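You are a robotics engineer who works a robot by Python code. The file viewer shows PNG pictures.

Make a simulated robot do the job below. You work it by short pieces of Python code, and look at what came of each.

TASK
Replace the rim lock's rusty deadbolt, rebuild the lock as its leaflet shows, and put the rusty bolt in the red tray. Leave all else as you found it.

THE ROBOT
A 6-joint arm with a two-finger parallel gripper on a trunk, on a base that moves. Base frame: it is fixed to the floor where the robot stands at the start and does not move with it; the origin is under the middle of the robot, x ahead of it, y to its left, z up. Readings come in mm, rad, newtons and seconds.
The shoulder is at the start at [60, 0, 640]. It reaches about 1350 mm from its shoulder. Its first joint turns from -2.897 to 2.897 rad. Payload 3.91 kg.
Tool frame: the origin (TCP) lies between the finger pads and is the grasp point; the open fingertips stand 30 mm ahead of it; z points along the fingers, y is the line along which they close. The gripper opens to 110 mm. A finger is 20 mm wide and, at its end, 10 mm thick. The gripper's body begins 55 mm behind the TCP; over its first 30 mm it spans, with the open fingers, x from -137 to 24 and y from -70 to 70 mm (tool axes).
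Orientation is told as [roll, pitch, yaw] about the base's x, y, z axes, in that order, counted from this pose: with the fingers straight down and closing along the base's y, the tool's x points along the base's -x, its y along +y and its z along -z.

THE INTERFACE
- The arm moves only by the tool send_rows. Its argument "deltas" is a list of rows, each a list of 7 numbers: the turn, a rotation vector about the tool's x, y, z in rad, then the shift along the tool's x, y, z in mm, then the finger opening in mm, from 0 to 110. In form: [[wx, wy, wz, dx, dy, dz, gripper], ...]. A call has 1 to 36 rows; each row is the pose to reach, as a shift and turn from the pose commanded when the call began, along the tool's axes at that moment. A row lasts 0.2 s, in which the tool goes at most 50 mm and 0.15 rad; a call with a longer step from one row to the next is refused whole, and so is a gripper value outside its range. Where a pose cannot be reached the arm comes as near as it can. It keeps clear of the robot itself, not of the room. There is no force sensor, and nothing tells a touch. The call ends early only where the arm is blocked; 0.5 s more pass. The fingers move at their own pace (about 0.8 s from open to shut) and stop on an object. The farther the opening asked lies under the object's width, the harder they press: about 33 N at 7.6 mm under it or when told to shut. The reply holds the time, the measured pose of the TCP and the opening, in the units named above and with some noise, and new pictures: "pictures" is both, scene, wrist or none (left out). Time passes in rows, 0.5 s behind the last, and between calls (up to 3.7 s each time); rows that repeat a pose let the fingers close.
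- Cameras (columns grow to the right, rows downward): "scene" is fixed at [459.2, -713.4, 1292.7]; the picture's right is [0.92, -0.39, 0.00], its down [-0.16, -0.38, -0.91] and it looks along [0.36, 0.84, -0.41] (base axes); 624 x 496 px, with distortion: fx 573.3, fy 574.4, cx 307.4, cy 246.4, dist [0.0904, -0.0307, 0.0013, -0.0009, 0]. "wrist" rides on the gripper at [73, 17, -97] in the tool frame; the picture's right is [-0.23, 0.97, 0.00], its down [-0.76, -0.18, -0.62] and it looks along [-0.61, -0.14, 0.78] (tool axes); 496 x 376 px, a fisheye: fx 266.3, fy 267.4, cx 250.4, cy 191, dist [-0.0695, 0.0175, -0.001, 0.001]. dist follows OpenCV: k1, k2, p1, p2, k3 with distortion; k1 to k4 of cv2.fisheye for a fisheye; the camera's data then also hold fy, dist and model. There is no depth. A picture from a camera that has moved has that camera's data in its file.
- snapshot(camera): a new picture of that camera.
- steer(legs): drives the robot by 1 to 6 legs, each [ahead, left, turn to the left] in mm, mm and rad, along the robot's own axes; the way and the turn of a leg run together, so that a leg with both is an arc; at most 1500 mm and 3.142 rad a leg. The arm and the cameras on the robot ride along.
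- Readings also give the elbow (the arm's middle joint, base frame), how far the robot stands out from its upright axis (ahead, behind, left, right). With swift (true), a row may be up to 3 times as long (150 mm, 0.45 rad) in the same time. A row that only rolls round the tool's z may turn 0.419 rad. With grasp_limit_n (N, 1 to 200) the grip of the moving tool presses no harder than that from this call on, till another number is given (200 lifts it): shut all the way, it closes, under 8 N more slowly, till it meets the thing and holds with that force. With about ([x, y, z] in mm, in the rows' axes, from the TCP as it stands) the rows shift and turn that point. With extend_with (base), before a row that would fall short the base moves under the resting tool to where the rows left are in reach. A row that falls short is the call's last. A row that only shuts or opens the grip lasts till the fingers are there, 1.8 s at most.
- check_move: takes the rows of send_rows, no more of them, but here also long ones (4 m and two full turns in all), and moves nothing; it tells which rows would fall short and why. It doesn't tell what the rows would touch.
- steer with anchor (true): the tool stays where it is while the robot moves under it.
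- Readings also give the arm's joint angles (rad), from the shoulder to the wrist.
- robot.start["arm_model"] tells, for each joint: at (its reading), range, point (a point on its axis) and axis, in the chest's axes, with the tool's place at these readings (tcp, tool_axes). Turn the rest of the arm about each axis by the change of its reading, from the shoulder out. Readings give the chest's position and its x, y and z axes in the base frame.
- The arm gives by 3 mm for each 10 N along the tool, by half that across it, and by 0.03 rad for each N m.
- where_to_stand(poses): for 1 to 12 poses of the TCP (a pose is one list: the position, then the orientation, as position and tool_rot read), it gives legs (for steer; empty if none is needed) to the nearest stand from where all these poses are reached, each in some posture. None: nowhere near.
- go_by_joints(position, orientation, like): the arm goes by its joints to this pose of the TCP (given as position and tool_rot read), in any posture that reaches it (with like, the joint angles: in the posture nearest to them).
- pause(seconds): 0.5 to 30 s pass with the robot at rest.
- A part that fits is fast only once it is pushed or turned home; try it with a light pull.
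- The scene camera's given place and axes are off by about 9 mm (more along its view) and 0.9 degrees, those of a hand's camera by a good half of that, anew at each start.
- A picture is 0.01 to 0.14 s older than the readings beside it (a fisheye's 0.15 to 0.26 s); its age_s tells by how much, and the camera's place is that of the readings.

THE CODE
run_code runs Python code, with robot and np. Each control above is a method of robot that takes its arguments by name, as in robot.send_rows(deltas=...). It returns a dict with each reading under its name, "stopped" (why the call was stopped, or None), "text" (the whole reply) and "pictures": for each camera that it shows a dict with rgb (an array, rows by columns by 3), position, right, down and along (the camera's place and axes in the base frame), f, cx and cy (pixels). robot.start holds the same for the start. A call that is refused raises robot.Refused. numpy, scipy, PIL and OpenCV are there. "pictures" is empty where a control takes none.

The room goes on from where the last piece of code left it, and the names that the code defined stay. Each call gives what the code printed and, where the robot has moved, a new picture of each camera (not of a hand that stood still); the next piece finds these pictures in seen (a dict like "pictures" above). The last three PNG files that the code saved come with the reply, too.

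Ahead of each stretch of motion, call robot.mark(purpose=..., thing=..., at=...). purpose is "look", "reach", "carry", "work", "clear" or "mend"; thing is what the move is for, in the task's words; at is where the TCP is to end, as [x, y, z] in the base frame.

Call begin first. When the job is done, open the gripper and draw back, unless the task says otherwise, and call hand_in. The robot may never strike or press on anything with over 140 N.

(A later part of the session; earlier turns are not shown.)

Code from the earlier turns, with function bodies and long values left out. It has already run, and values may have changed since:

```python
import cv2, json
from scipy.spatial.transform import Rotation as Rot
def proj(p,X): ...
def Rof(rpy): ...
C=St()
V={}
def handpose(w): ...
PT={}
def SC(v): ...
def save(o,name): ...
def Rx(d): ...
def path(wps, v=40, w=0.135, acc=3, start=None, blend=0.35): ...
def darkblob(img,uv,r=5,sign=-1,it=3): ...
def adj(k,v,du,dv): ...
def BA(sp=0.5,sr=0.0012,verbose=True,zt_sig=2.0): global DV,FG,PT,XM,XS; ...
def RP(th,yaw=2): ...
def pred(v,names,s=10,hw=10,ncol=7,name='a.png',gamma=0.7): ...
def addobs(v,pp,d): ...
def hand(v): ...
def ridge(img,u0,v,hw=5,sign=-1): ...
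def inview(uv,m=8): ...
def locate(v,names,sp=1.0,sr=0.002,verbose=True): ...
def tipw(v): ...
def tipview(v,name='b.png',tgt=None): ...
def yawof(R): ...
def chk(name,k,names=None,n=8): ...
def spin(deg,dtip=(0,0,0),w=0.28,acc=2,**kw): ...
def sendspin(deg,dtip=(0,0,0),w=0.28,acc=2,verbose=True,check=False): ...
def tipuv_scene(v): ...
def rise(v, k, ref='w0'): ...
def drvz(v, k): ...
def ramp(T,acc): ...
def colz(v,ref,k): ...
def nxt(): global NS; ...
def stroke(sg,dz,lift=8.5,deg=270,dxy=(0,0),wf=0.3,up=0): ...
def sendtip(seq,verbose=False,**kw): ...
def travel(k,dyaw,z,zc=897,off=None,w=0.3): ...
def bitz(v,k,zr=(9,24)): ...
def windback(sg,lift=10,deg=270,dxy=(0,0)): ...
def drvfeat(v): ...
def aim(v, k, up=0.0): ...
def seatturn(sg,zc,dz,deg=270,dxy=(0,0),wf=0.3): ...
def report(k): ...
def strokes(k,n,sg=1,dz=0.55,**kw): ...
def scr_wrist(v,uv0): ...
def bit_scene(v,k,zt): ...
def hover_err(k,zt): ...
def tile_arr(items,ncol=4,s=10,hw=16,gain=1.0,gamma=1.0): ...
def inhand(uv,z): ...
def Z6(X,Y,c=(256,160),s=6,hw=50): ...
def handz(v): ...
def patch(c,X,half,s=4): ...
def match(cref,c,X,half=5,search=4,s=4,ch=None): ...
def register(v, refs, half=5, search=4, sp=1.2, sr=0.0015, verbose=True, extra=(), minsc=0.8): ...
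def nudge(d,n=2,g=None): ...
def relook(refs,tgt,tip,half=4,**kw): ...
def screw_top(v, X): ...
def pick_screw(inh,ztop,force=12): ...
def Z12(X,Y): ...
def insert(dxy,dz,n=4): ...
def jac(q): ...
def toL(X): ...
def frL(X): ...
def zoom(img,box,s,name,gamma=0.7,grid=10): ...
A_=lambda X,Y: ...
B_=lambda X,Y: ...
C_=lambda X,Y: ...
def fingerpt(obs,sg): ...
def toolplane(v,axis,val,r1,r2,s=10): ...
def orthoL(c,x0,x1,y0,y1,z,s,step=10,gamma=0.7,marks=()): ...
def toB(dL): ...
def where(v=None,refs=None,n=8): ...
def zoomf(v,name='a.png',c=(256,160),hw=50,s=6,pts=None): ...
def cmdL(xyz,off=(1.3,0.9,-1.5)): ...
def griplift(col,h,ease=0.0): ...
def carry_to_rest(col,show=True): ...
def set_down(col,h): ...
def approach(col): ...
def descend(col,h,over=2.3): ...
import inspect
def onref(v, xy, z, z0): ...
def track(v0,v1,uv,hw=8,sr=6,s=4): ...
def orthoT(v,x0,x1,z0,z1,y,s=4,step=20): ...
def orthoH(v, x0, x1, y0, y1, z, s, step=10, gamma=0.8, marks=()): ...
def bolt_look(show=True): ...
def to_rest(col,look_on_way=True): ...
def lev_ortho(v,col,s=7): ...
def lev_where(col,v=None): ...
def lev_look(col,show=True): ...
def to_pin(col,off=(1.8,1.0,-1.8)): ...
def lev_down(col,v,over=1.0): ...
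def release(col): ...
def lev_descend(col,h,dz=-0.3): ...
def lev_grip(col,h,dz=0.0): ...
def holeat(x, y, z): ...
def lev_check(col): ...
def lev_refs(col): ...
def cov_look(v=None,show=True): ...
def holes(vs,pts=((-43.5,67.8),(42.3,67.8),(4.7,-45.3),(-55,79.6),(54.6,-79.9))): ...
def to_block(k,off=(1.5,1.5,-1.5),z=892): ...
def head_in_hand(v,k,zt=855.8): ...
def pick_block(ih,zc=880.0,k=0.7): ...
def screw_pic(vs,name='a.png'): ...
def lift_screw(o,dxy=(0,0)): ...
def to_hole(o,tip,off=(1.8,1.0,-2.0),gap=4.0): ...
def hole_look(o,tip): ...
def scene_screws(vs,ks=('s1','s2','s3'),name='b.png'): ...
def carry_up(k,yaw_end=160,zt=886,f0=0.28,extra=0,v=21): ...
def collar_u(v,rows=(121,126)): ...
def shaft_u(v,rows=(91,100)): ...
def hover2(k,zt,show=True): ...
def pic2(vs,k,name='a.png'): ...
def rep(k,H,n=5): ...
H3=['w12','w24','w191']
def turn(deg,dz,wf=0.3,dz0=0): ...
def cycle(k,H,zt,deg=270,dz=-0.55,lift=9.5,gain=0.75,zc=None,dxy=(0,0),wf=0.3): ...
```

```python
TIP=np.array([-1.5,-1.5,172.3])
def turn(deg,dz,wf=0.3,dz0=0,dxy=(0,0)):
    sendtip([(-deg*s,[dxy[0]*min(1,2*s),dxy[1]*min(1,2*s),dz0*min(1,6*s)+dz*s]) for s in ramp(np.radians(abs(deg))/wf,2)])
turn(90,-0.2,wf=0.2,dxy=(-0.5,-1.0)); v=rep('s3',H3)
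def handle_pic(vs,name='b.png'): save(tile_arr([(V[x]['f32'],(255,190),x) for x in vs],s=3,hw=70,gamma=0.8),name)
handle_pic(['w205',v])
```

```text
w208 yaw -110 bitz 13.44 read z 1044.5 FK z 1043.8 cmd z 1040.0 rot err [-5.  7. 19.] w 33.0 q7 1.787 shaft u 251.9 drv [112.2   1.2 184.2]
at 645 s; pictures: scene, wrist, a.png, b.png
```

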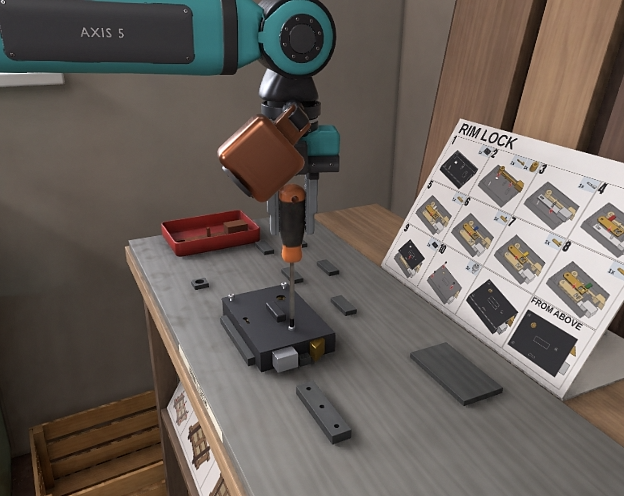

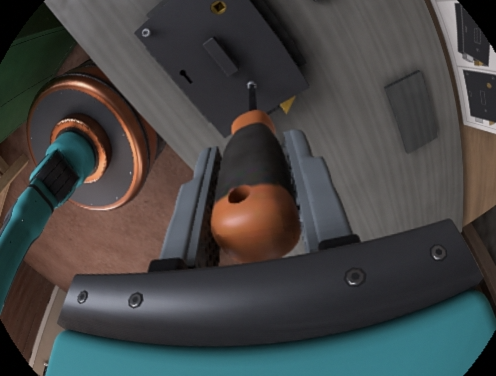

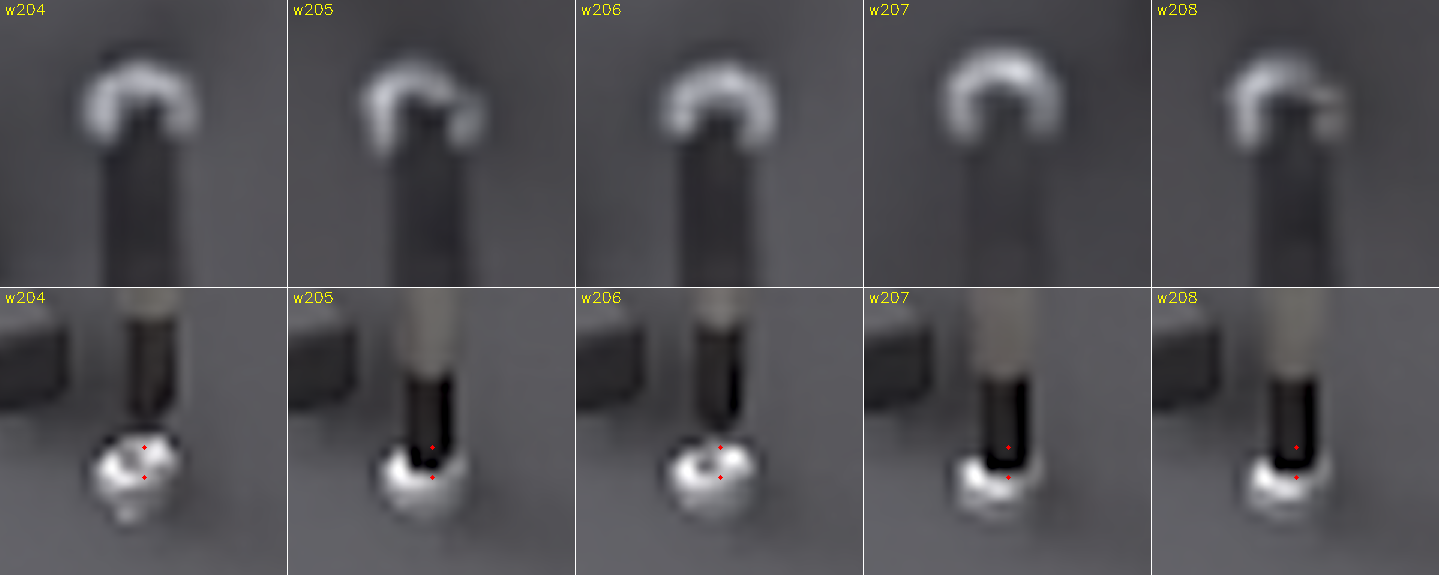

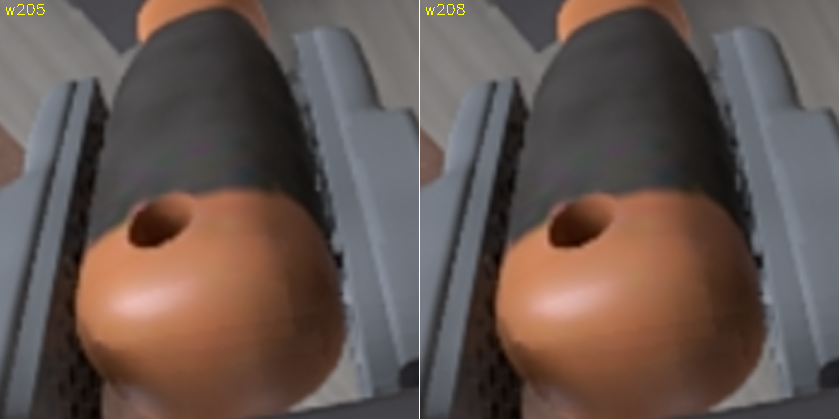

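```python
sendtip([(-10*s,[-0.4*s,-0.3*s,0]) for s in (0.2,0.5,0.8,1.0)]); v=rep('s3',H3); handle_pic(['w205','w208',v])
```

```text
w209 yaw -120 bitz 13.48 read z 1043.6 FK z 1044.4 cmd z 1040.0 rot err [-4.  3. 21.] w 33.0 q7 1.958 shaft u 251.9 drv [112.4   1.  184.2]
at 647 s; pictures: scene, wrist, a.png, b.png
```

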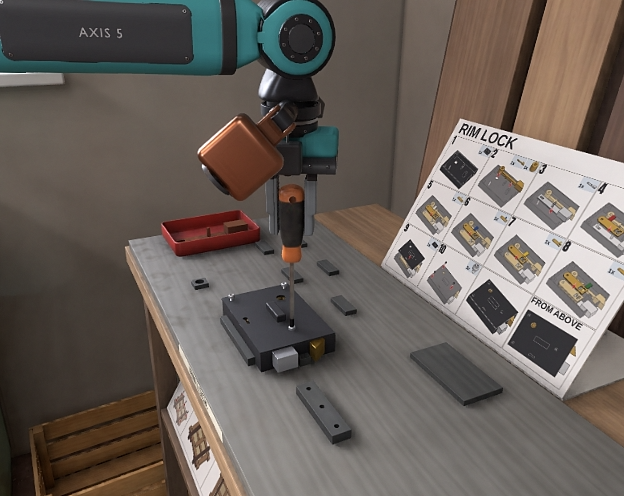

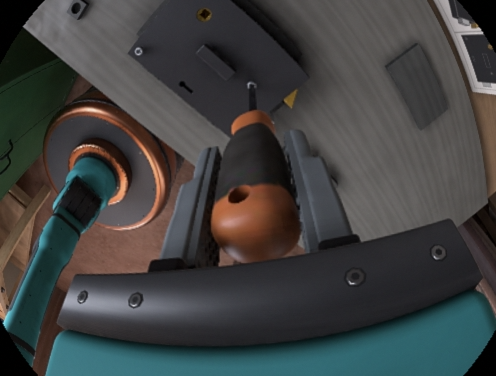

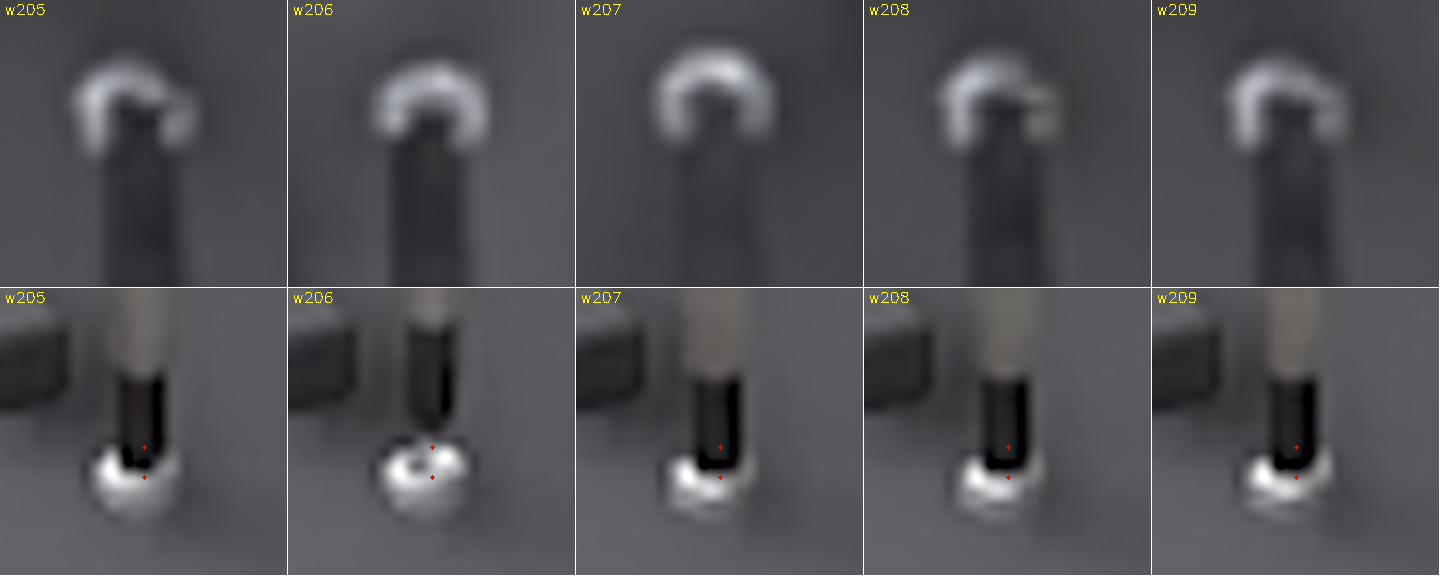

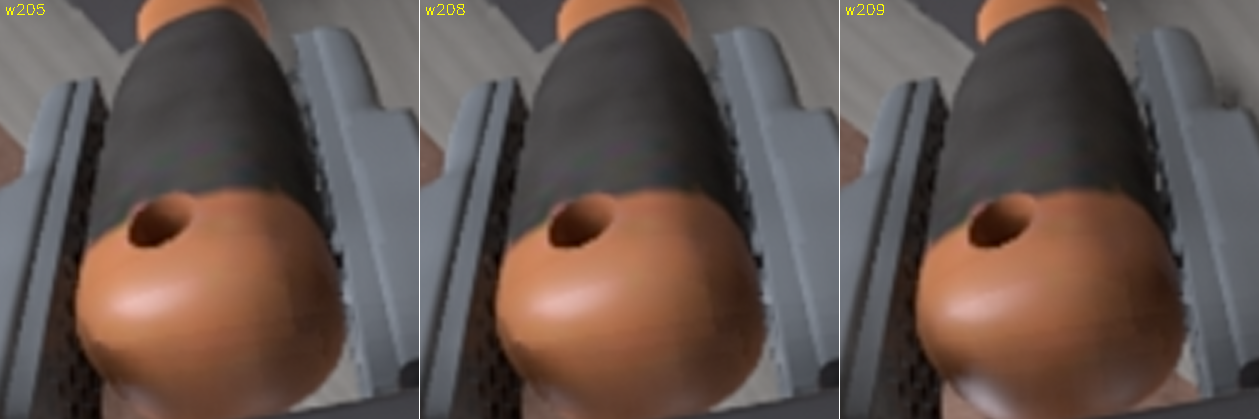

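```python
sendtip([(-30*s,[0,0,0]) for s in (0.1,0.3,0.55,0.8,0.95,1.0)]); v=rep('s3',H3); handle_pic(['w205','w209',v])
```

```text
w210 yaw -150 bitz 13.44 read z 1041.8 FK z 1045.2 cmd z 1040.0 rot err [-2. -0. 27.] w 33.0 q7 2.471 shaft u 251.8 drv [112.6   1.9 184.2]
at 649 s; pictures: scene, wrist, a.png, b.png
```

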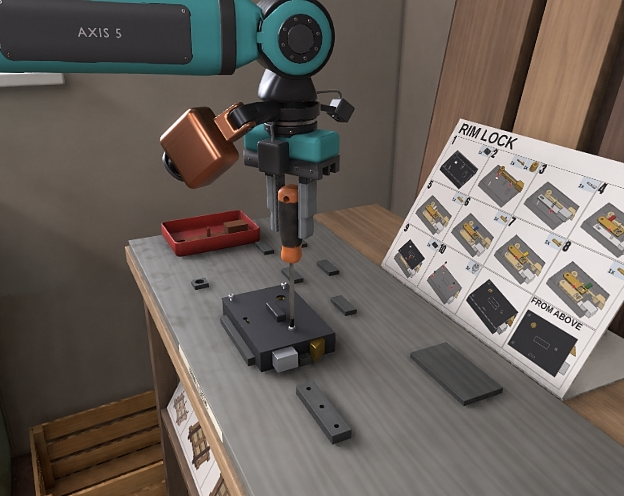

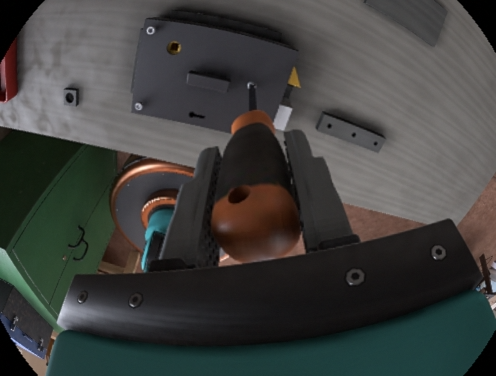

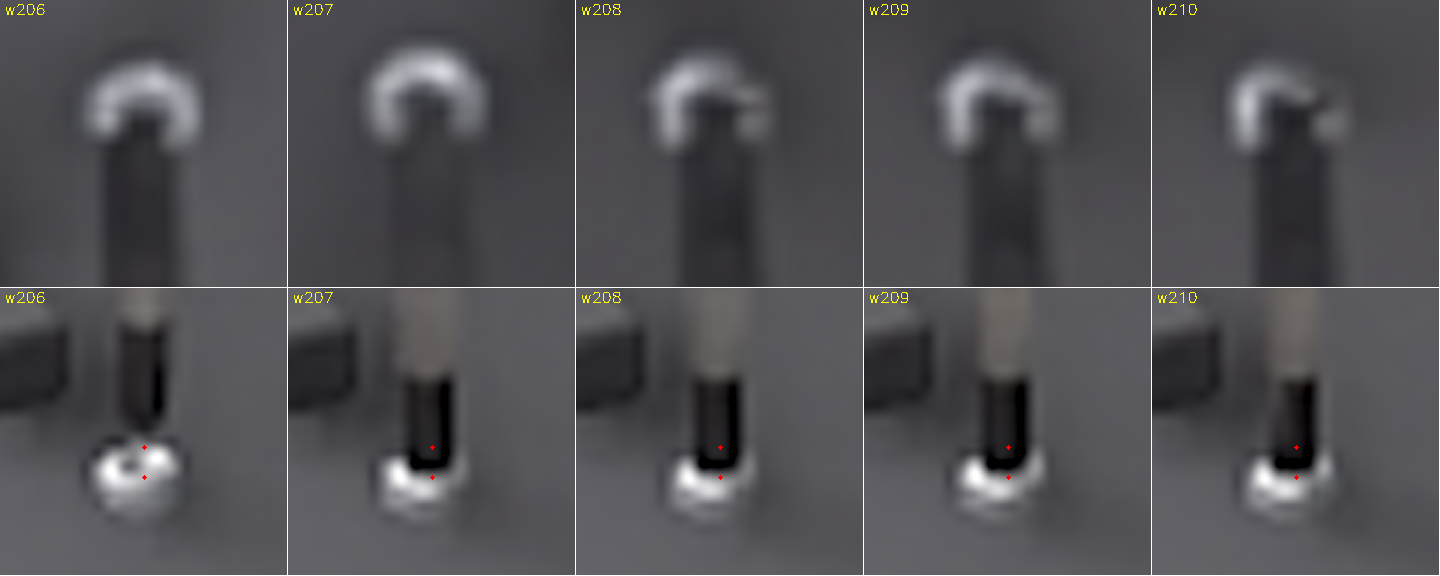

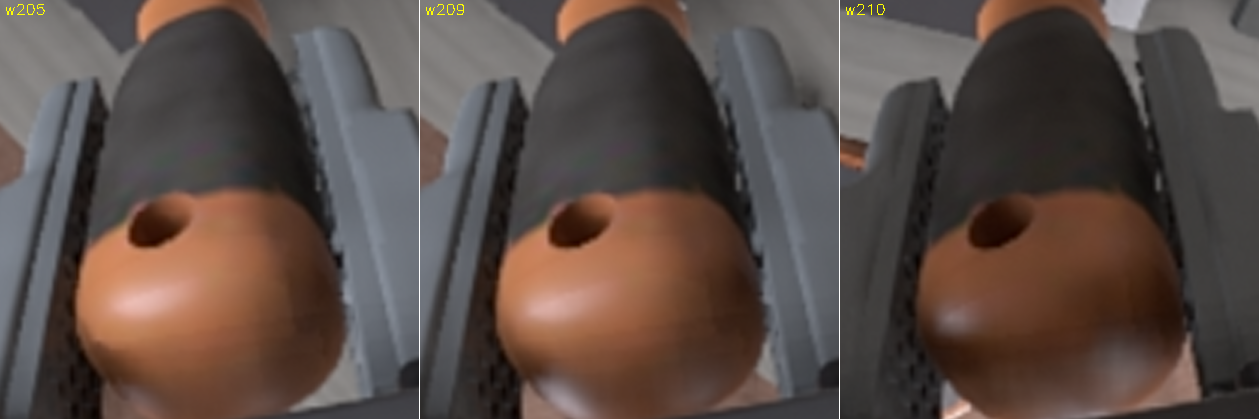

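```python
for x in ('w11','w12','w13','w14','w16','w26','w27','w37','w205','w207','w208','w209','w210'):
    w=V[x]; print(x,round(yawof(w['cmd'][1])),(Rot.from_matrix(w['read'][1]@w['cmd'][1].T).as_rotvec()*1e3).round(0),(Rot.from_matrix(handpose(w)[1]@w['cmd'][1].T).as_rotvec()*1e3).round(0),w['gw'])
S=SC('w210'); us=proj(S,PT['s3'])[0]
save(tile_arr([(V[x]['S']['f32'],tuple(us-[0,4]),x) for x in ('w12','w13','w14','w207','w210')],s=14,hw=10,gamma=0.7),'a.png')
print(C.last['text'])
```

```text
w11 -163 [-1. -7. -1.] [ 1. -5.  0.] 32.8
w12 -163 [-6. -9. -1.] [-5. -8. -0.] 32.8
w13 -63 [-8. -5. -1.] [-9. -6.  2.] 32.8
w14 157 [-2. -9. -0.] [-1. -7.  2.] 32.8
w16 157 [-8. -8. -0.] [-8. -3.  1.] 32.8
w26 -163 [-5. -0. -4.] [-5.  1. -1.] 32.8
w27 167 [-14.   0.   0.] [-13.   2.   2.] 32.8
w37 167 [ 0. -8.  2.] [-0. -7.  2.] 32.7
w205 -110 [ 1.  7. -0.] [-4.  8.  1.] 33.4
w207 -20 [-12.   2.  -1.] [-12.   3.   0.] 33.0
w208 -110 [-5.  7. 19.] [-5.  7. 20.] 33.0
w209 -120 [-4.  3. 21.] [-3.  4. 22.] 33.0
w210 -150 [-2. -0. 27.] [-2.  2. 30.] 33.0
t: 649.2
position: [717.3, -77.7, 1041.8]
tool_rot: [0.002, -0.001, -2.591]
gripper_width: 33.0
joint angles: [0.117, 0.108, 0.0, 1.497, -0.003, 1.532, 2.471]
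elbow: [168.5, -13.8, 1221.8]
robot x, y, heading: [-4.0, -0.0, -0.002]
stands out: [814.0, 305.0, 305.0, 305.0]
chest position: [62.6, -0.3, 639.2]
chest axes: [[1.0, 0.0, -0.0031], [0.0, 1.0, 0.0003], [0.0031, -0.0003, 1.0]]
at 649 s; pictures: a.png
```

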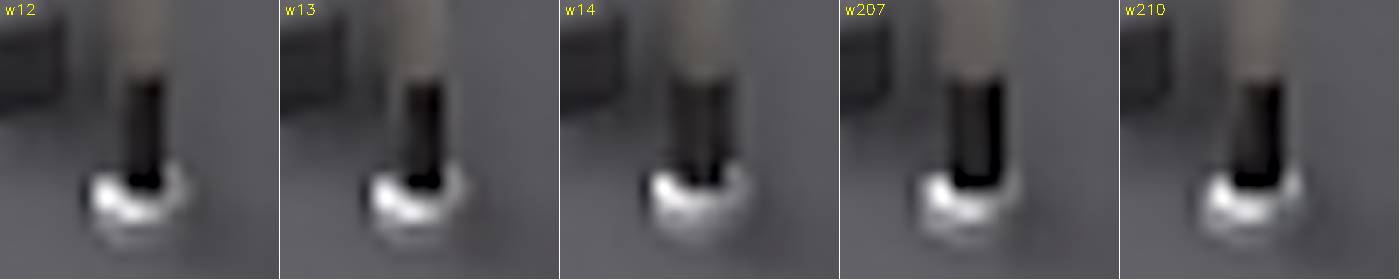

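```python
OFF=np.array([2.3,2.8,0]); robot.mark(purpose='reach',thing='far rear cover screw',at=[753,37,1054])
seq=travel('s2',168+150,882.0,zc=893,w=0.36); seq=[(1.6,[0,0,2.0])]+[(max(a,1.6),d) for a,d in seq]
print(len(seq)); sendtip(seq,swift=True); H2=[]; v,d=hover2('s2',8); H2.append(v); scene_screws(('w0',v))
```

```text
25
w211 yaw 168 q7 -2.878 shaft u 253.14 screw uv [251.62  83.9 ] es 0.21 move [0.55 1.77] rise 1.93 bitz 22.9 read [ 751.6   35.3 1054.2] cmd tip-PT [2.3  2.8  7.92] drv [112.9   2.4 184.3]
at 655 s; pictures: scene, wrist, a.png, b.png
```

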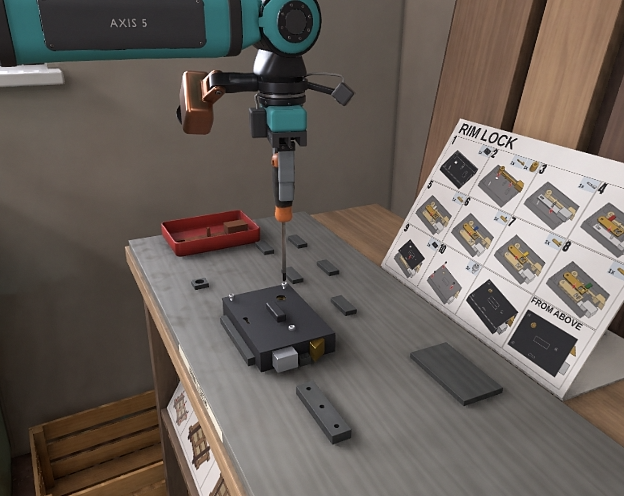

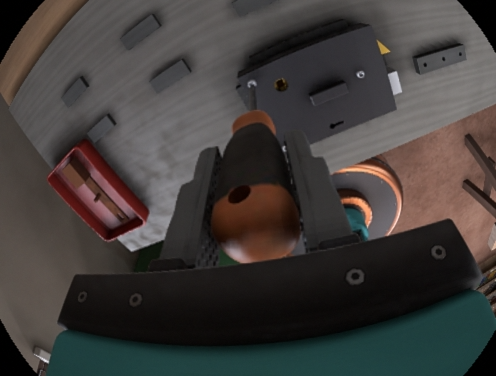

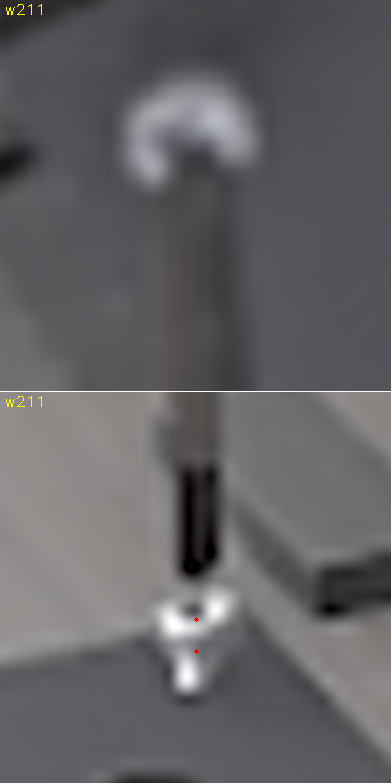

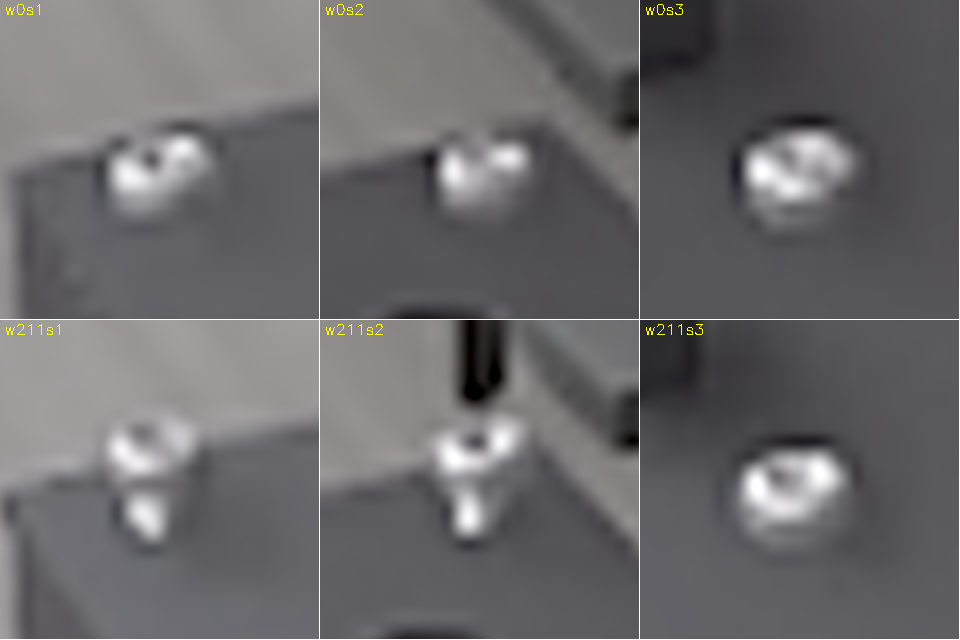

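```python
SU=251.75
exec(inspect.getsource(hover2).replace("eu=uv[0]-su-0.25","eu=uv[0]-SU-0.25"))
def first(k,H,d,zc=1044.0):
    robot.mark(purpose='work',thing={'s1':'near rear cover screw','s2':'far rear cover screw'}[k],at=[round(PT[k][0]),round(PT[k][1]),1046])
    e=np.array([*d,zc-C.p[2]]); sendtip([(0,e*[0.7,0.7,0.15]),(0,e*[1,1,0.5]),(0,e*[1,1,0.85]),(0,e)]); return rep(k,H)
H2=['w35']+H2; v=first('s2',H2,(0.0,0.3)); print([bitz(x,'s2',(6,22)) for x in ('w26','w27','w28','w29','w32','w33','w34','w35')])
```

```text
w212 yaw 168 bitz 18.44 read z 1048.5 FK z 1048.4 cmd z 1044.0 rot err [-5. -4. -2.] w 33.0 q7 -2.875 shaft u 253.3 drv [112.9   2.5 184.3]
[14.34, 14.06, 14.62, 17.72, 15.92, 16.42, 16.76, 16.6]
at 657 s; pictures: scene, wrist, a.png
```

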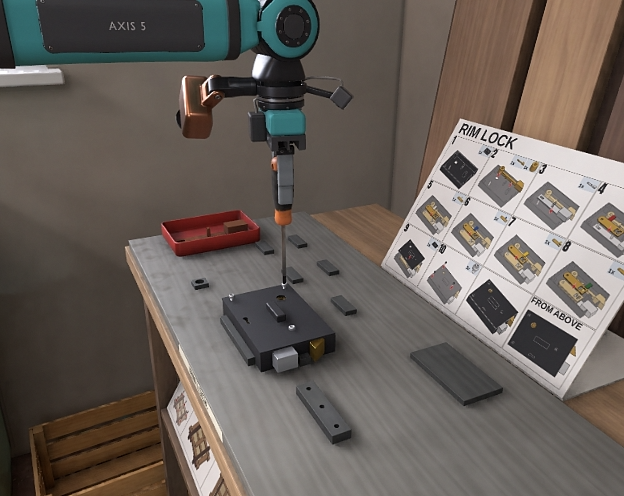

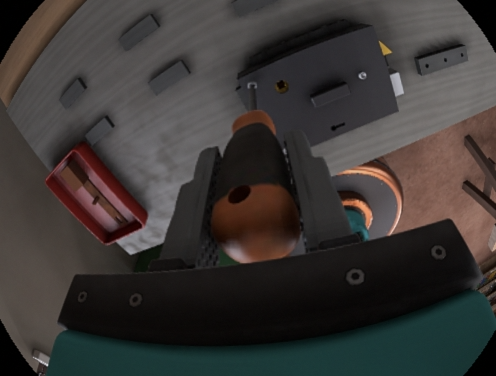

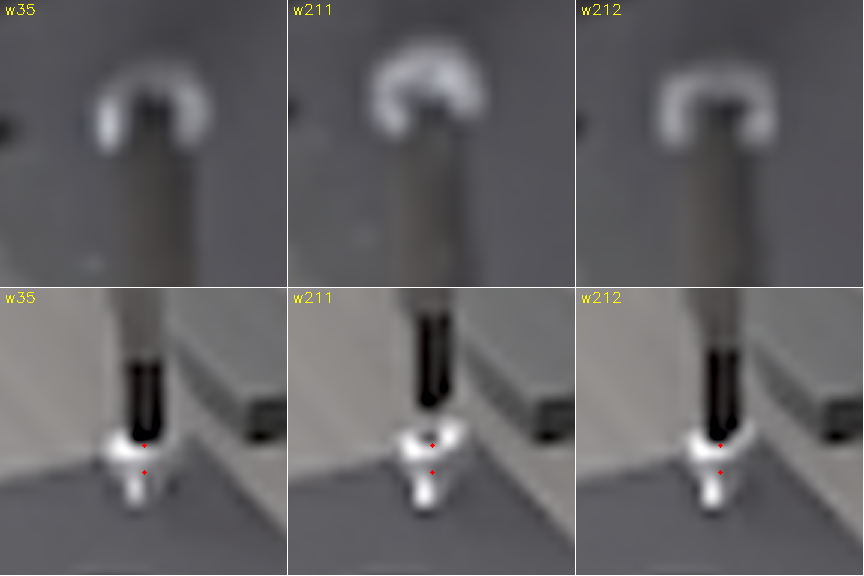

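```python
turn(270,-0.55); v=rep('s2',H2)
```

```text
w213 yaw -102 bitz 16.28 read z 1047.2 FK z 1048.3 cmd z 1043.4 rot err [-7. -3. -1.] w 33.0 q7 1.838 shaft u 256.0 drv [109.7  -3.5 184.3]
at 661 s; pictures: scene, wrist, a.png
```

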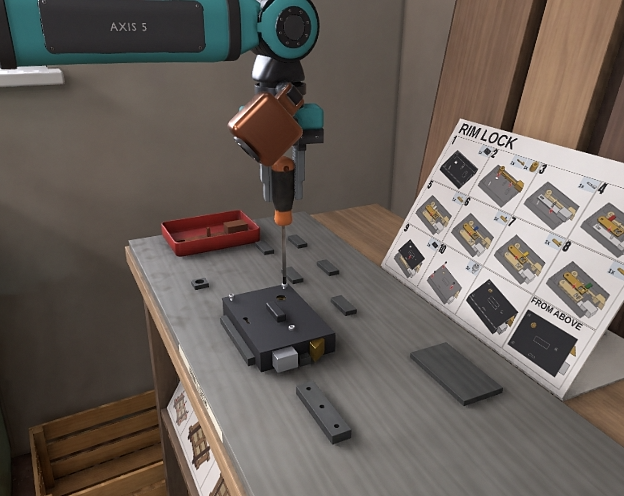

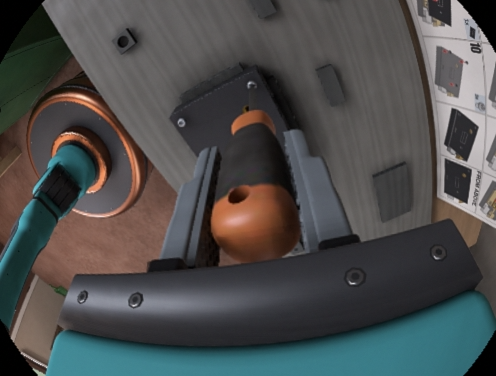

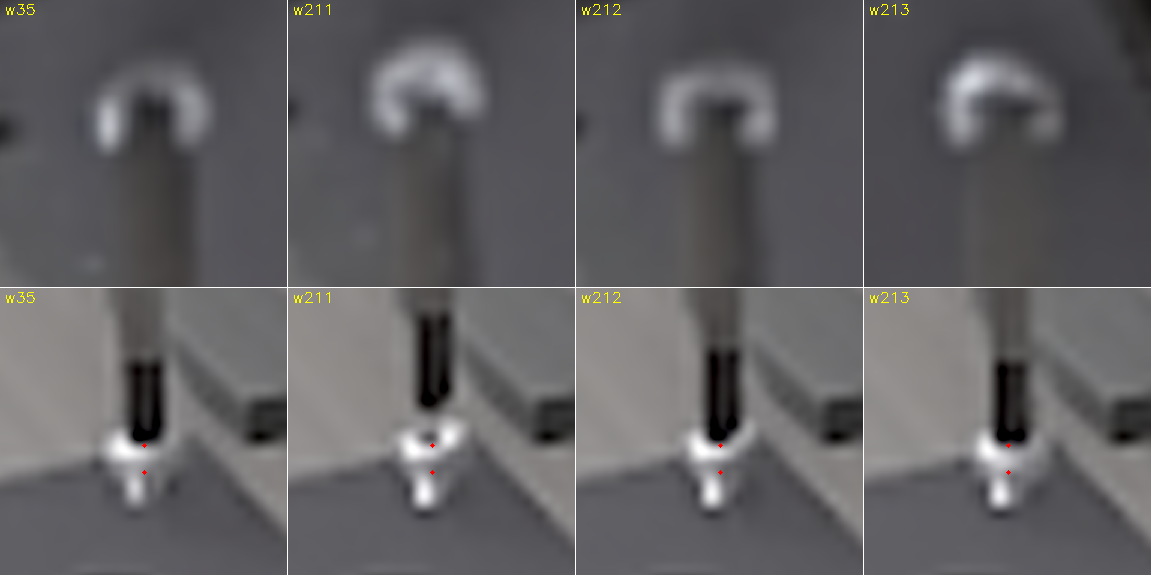

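```python
NEED={'s2':[np.array([2.5,3.2])],'s1':[np.array([2.3,3.0])]}
def lag(): return Rot.from_matrix(Rof(C.last['tool_rot'])@C.R.T).as_rotvec()[2]*1e3
def cycle2(k,H,zt,deg=270,dz=-0.54,lift=9.5,wf=0.3):
    zc=C.p[2]; cur=(C.p+C.R@TIP-PT[k])[:2]; m=np.mean(NEED[k],0)
    windback(-1,lift=lift,deg=270,dxy=m-cur); v,d=hover2(k,zt,False); H.append(v)
    if np.linalg.norm(d)>2.6: pic2(H[-2:],k); print('off'); C.zc=zc; return False
    NEED[k].append(m+d); e=np.array([*(d*0.65),zc-C.p[2]]); back=np.array([*(np.mean(NEED[k],0)-m-e[:2]),0])
    sendtip([(0,e*[1,1,0.35]),(0,e*[1,1,0.8]),(0,e)]+[(-deg*s,e+back*min(1,3*s)+[0,0,dz*s]) for s in ramp(np.radians(deg)/wf,2)])
    b0=bitz(H[-2],k,(6,22)); rep(k,H); b=bitz(H[-1],k,(6,22)); return b<b0-0.1 and lag()<6
for i in range(5):
    if not cycle2('s2',H2,8-0.55*(i+1)): break
```

```text
w214 yaw 168 q7 -2.873 shaft u 253.46 screw uv [252.06  83.78] es 0.21 move [-0.15  0.  ] rise 1.52 bitz 23.76 read [ 750.6   37.7 1054.6] cmd tip-PT [2.5  3.2  6.57] drv [112.9   2.5 184.4]
w215 yaw -102 bitz 16.12 read z 1046.7 FK z 1046.1 cmd z 1042.9 rot err [-8.  2.  1.] w 32.8 q7 1.838 shaft u 254.5 drv [110.   -3.1 184.3]
w216 yaw 168 q7 -2.875 shaft u 253.64 screw uv [253.19  83.53] es -0.27 move [ 0.1  -1.41] rise 1.14 bitz 22.76 read [ 751.2   36.6 1052.7] cmd tip-PT [2.42 3.2  6.03] drv [113.    2.6 184.3]
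w217 yaw -102 bitz 15.54 read z 1046.4 FK z 1047.0 cmd z 1042.4 rot err [-2. -6.  2.] w 32.8 q7 1.834 shaft u 257.3 drv [110.2  -2.7 184.2]
w218 yaw 168 q7 -2.875 shaft u 253.46 screw uv [252.25  83.78] es -0.04 move [ 0.14 -0.35] rise 2.24 bitz 21.28 read [ 751.4   37.3 1051.4] cmd tip-PT [2.46 2.73 5.49] drv [113.    2.6 184.4]
w219 yaw -102 bitz 14.86 read z 1045.2 FK z 1045.5 cmd z 1041.8 rot err [-4. -2.  0.] w 32.8 q7 1.838 shaft u 253.8 drv [110.2  -2.7 184.3]
w220 yaw 168 q7 -2.873 shaft u 253.49 screw uv [251.69  83.65] es 0.0 move [0.29 0.22] rise 0.78 bitz 22.02 read [ 751.8   37.3 1051.3] cmd tip-PT [2.49 2.64 4.95] drv [113.    2.5 184.5]
w221 yaw -102 bitz 14.32 read z 1044.4 FK z 1045.1 cmd z 1041.3 rot err [-6. -6.  5.] w 32.8 q7 1.836 shaft u 254.7 drv [110.2  -2.7 184.4]
w222 yaw 168 q7 -2.875 shaft u 253.62 screw uv [251.31  83.65] es 0.14 move [0.23 0.67] rise 0.34 bitz 21.3 read [ 750.4   34.8 1052.8] cmd tip-PT [2.55 2.68 4.41] drv [113.    2.5 184.5]
w223 yaw -102 bitz 13.82 read z 1044.0 FK z 1044.3 cmd z 1040.8 rot err [-4.  2. -1.] w 32.8 q7 1.838 shaft u 254.5 drv [110.3  -2.5 184.4]
at 708 s; pictures: scene, wrist, a.png
```

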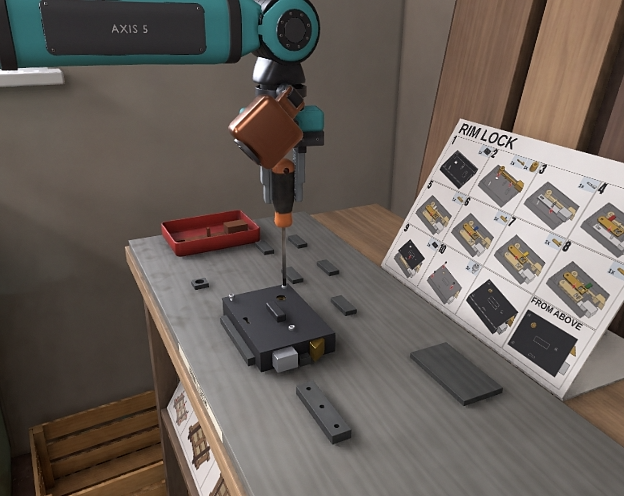

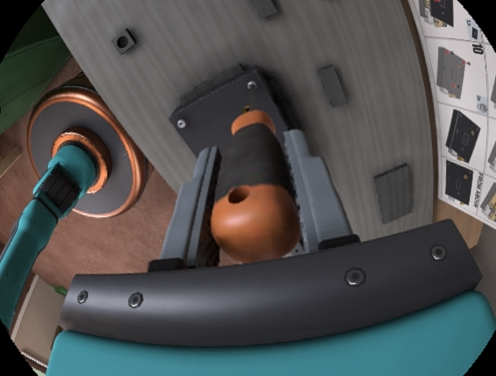

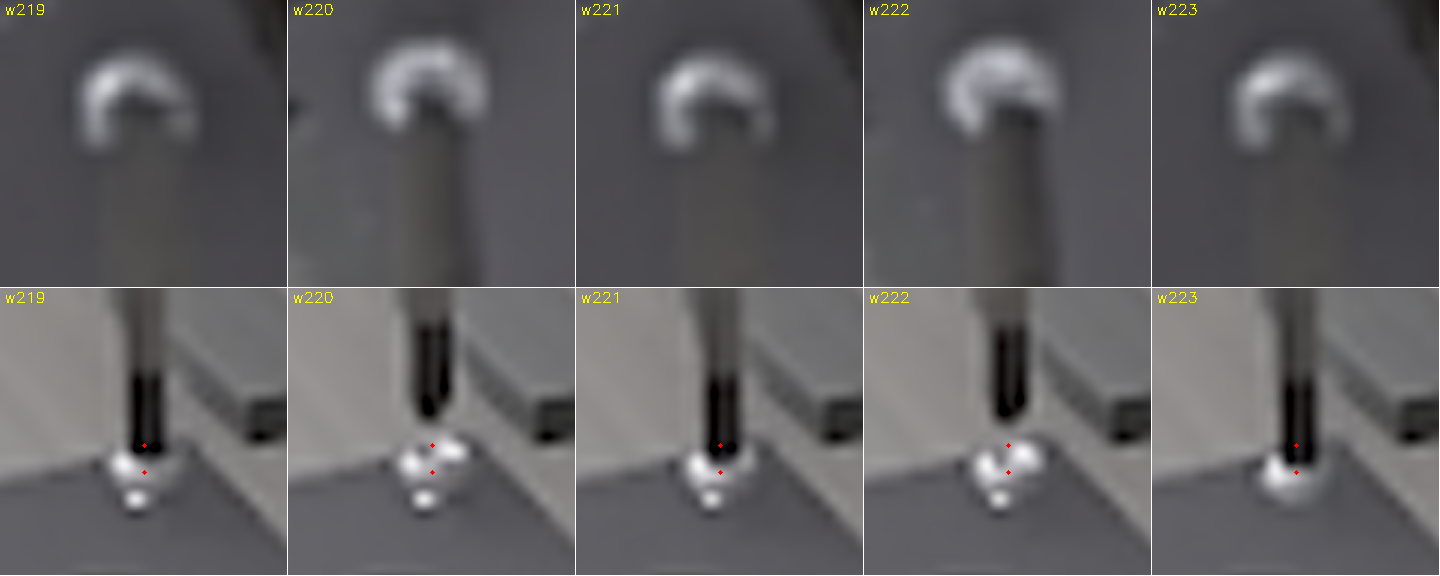

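```python
cycle2('s2',H2,4.8,dz=-0.45,wf=0.25)
```

```text
w224 yaw 168 q7 -2.876 shaft u 253.55 screw uv [252.12  83.53] es 0.02 move [ 0.1  -0.19] rise 0.17 bitz 20.78 read [ 751.4   34.6 1051. ] cmd tip-PT [2.59 2.8  3.87] drv [113.    2.6 184.6]
w225 yaw -102 bitz 13.18 read z 1043.4 FK z 1044.2 cmd z 1040.3 rot err [-1.  1. 14.] w 32.8 q7 1.824 shaft u 254.6 drv [110.1  -2.8 184.5]
at 718 s; pictures: scene, wrist, a.png
```

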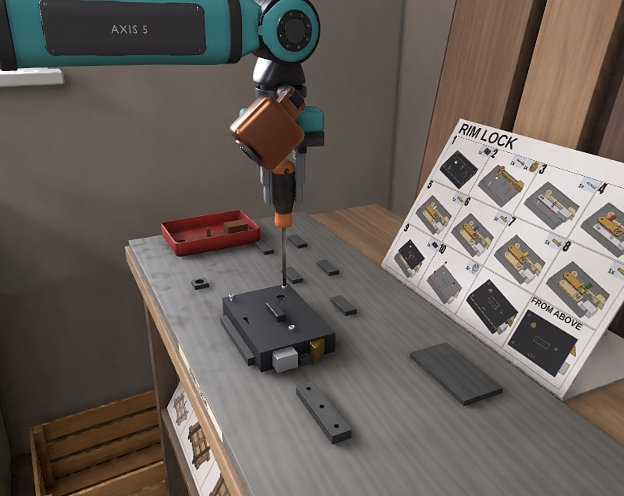

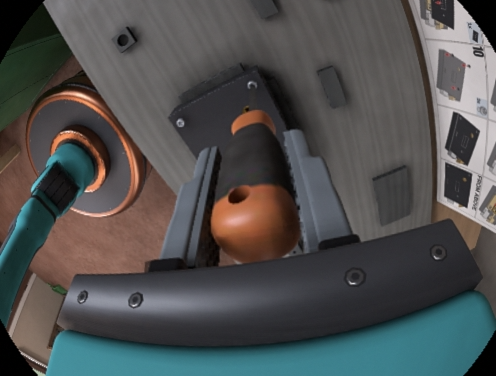

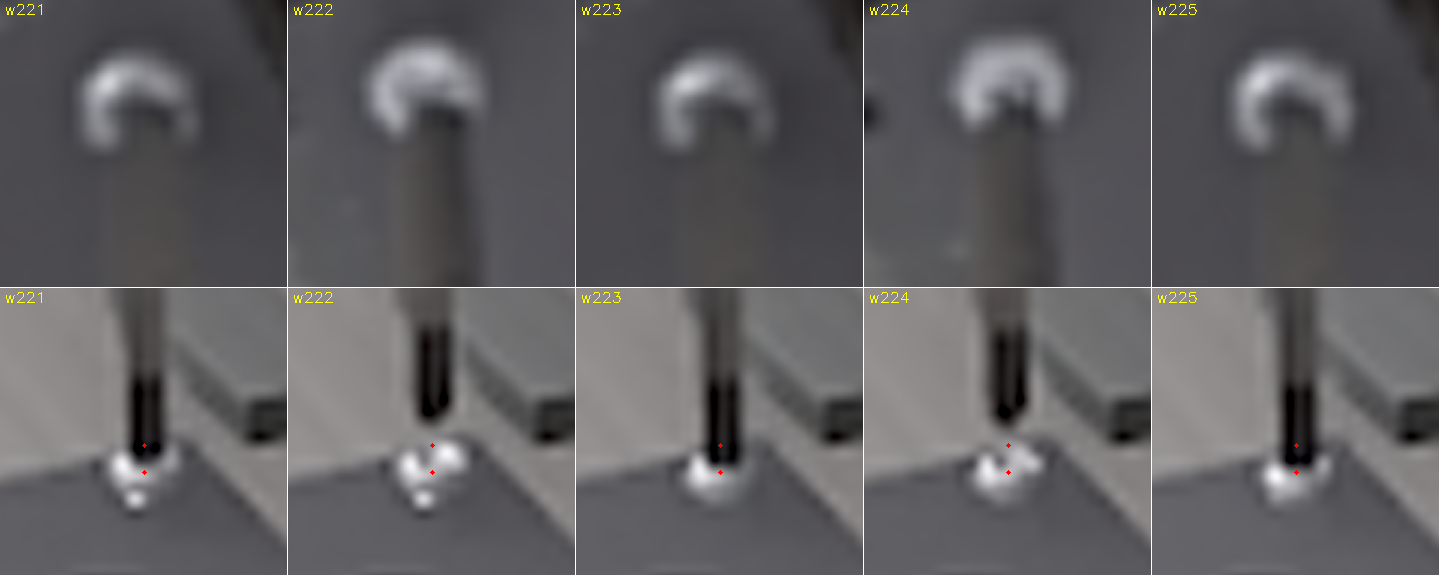

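```python
turn(58,-0.05,wf=0.17); v=rep('s2',H2); handle_pic(['w210',v])
```

```text
w226 yaw -160 bitz 13.5 read z 1044.7 FK z 1043.4 cmd z 1040.3 rot err [ 2. -5. 22.] w 32.8 q7 2.824 shaft u 254.3 drv [112.8   2.3 184.7]
at 721 s; pictures: scene, wrist, a.png, b.png
```

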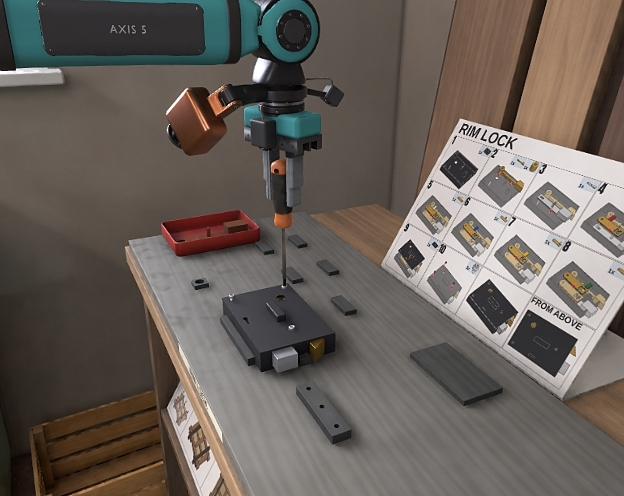

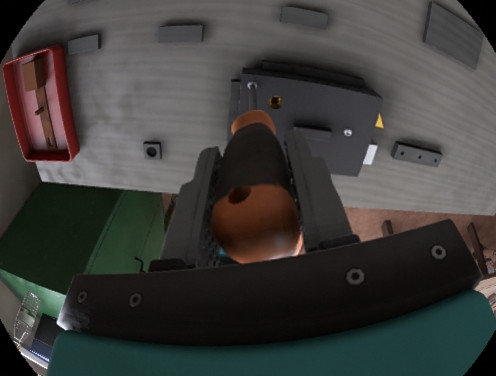

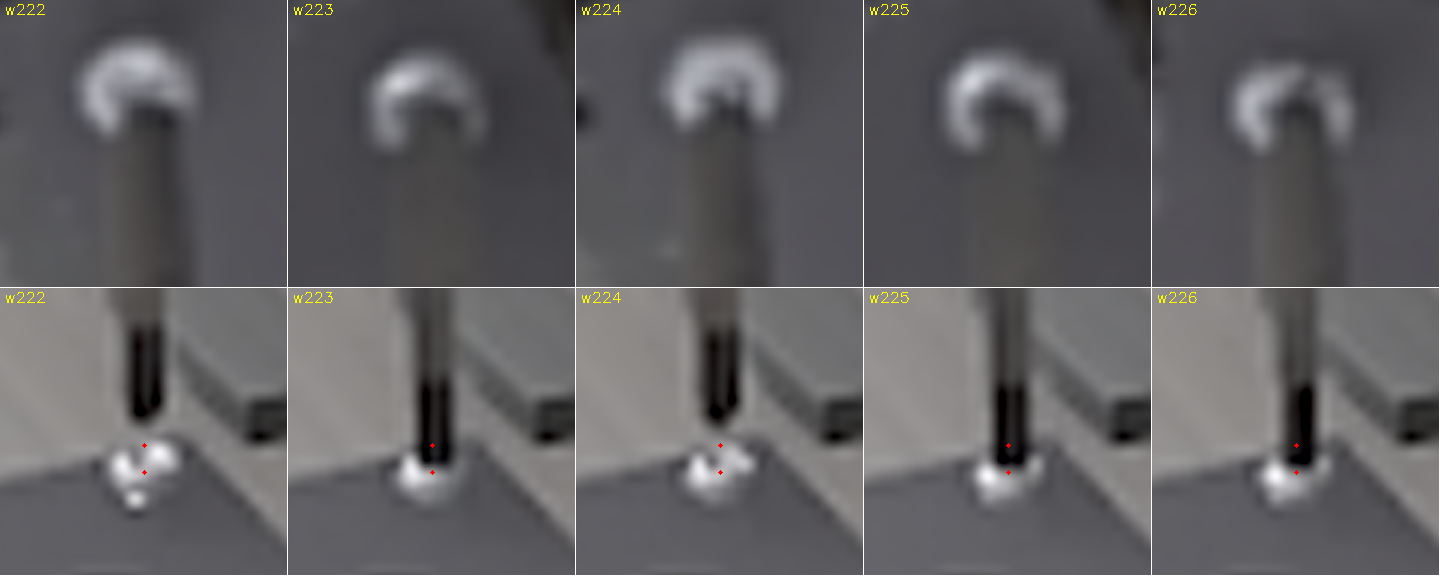

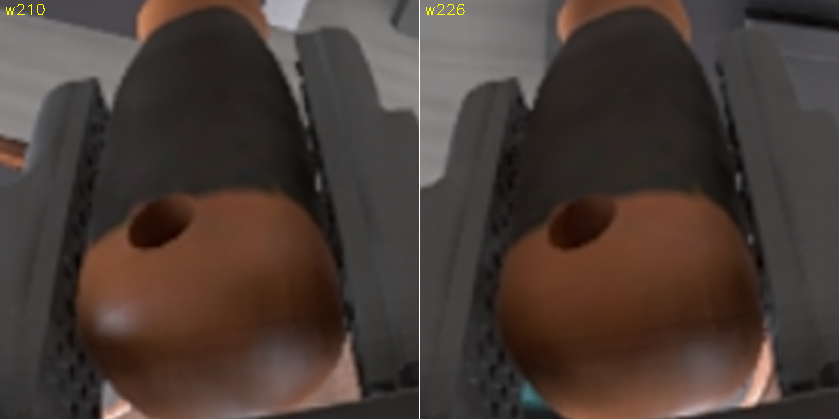

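```python
OFF=np.array([2.3,2.6,0]); robot.mark(purpose='reach',thing='near rear cover screw',at=[667,34,1054])
seq=travel('s1',168+160,882.0,zc=889,w=0.36); seq=[(1.6,[0,0,2.0])]+[(max(a,1.6),d) for a,d in seq]
print(len(seq)); sendtip(seq,swift=True); H1=['w46']; v,d=hover2('s1',8); H1.append(v); scene_screws(('w0',v))
```

```text
25
w227 yaw 168 q7 -2.875 shaft u 252.25 screw uv [251.94  83.4 ] es 0.11 move [0.03 0.06] rise 2.08 bitz 25.48 read [ 666.    33.4 1055.8] cmd tip-PT [2.3 2.6 7.9] drv [113.1   2.5 184.6]
at 727 s; pictures: scene, wrist, a.png, b.png
```

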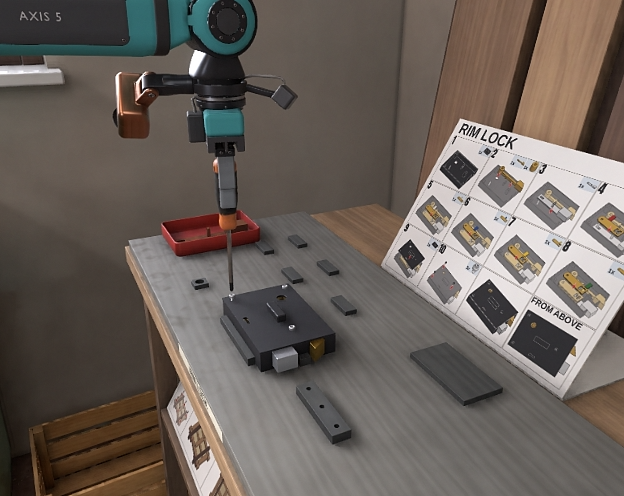

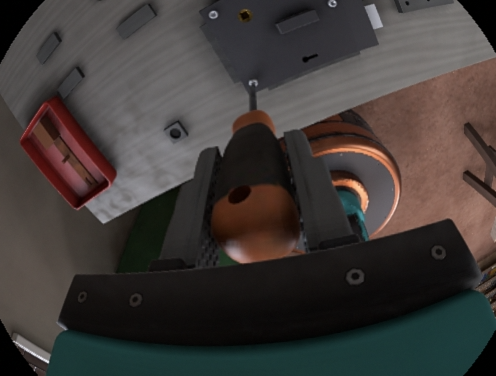

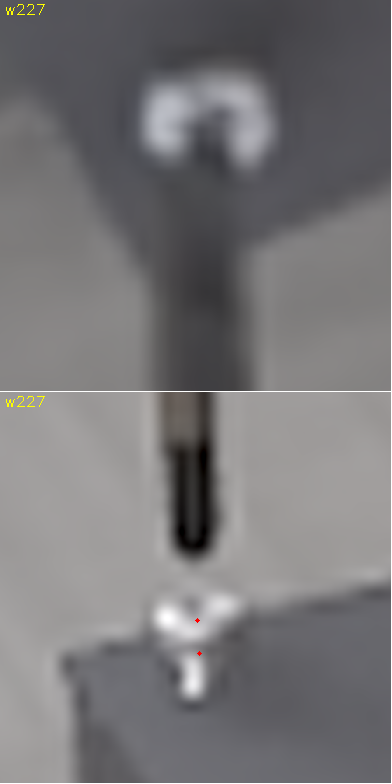

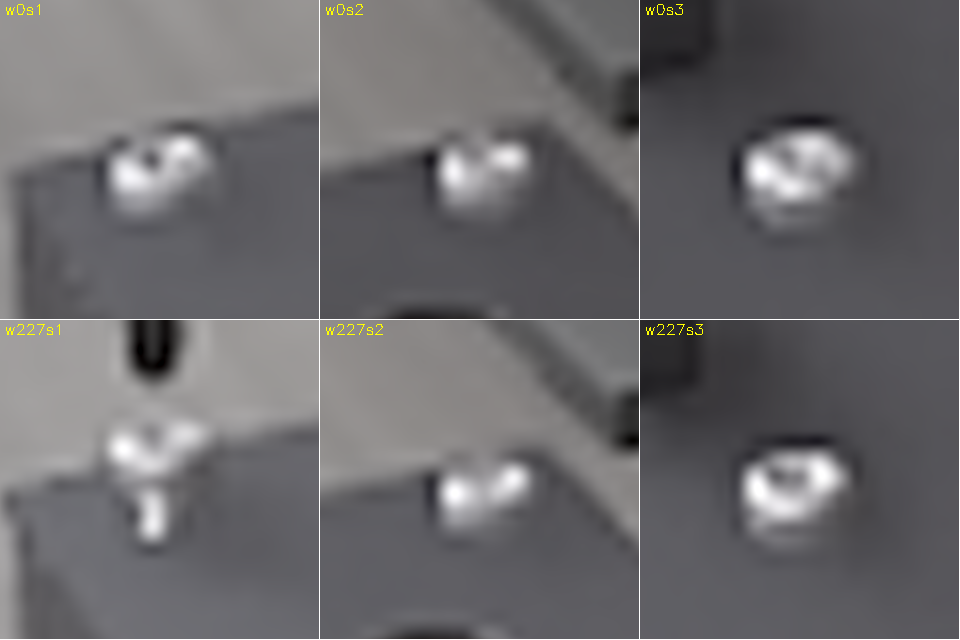

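```python
def scr_wrist(v,uv0):
    g=V[v]['f32'][...,2]; u0,v0=int(round(uv0[0])),int(round(uv0[1])); a=g[v0-8:v0+4,u0-8:u0+10]; bg=np.percentile(a,35); m=a-bg
    up=cv2.resize(m,None,fx=8,fy=8,interpolation=cv2.INTER_CUBIC); mask=(up>0.45*up.max()).astype(np.uint8)
    n,lab,st,ce=cv2.connectedComponentsWithStats(mask); keep=[j for j in range(1,n) if st[j,0]>0 and st[j,0]+st[j,2]<mask.shape[1]]
    pts=np.argwhere(np.isin(lab,keep)); x=pts[:,1]
    return np.array([u0-8+(x.min()+x.max()+1)/16-.5,v0-8+pts[:,0].min()/8-.5+3.9]),(x.max()-x.min()+1)/16
print([np.round(np.r_[scr_wrist(x,(251,83))[0],scr_wrist(x,(251,83))[1]],2).tolist() for x in ('w214','w216','w222','w227')])
v=first('s1',H1,(-0.25,-0.6)); print([bitz(x,'s1',(6,22)) for x in ('w37','w38','w39','w40','w42','w44','w46')])
```

```text
[[252.06, 83.9, 4.44], [253.19, 83.65, 4.44], [251.19, 83.78, 4.06], [252.81, 83.65, 4.44]]
w228 yaw 168 bitz 16.38 read z 1047.4 FK z 1048.8 cmd z 1044.0 rot err [ 4. -8. -2.] w 32.8 q7 -2.878 shaft u 252.0 drv [113.1   2.5 184.7]
[13.42, 13.42, 13.94, 18.52, 15.48, 15.52, 16.86]
at 728 s; pictures: scene, wrist, a.png
```

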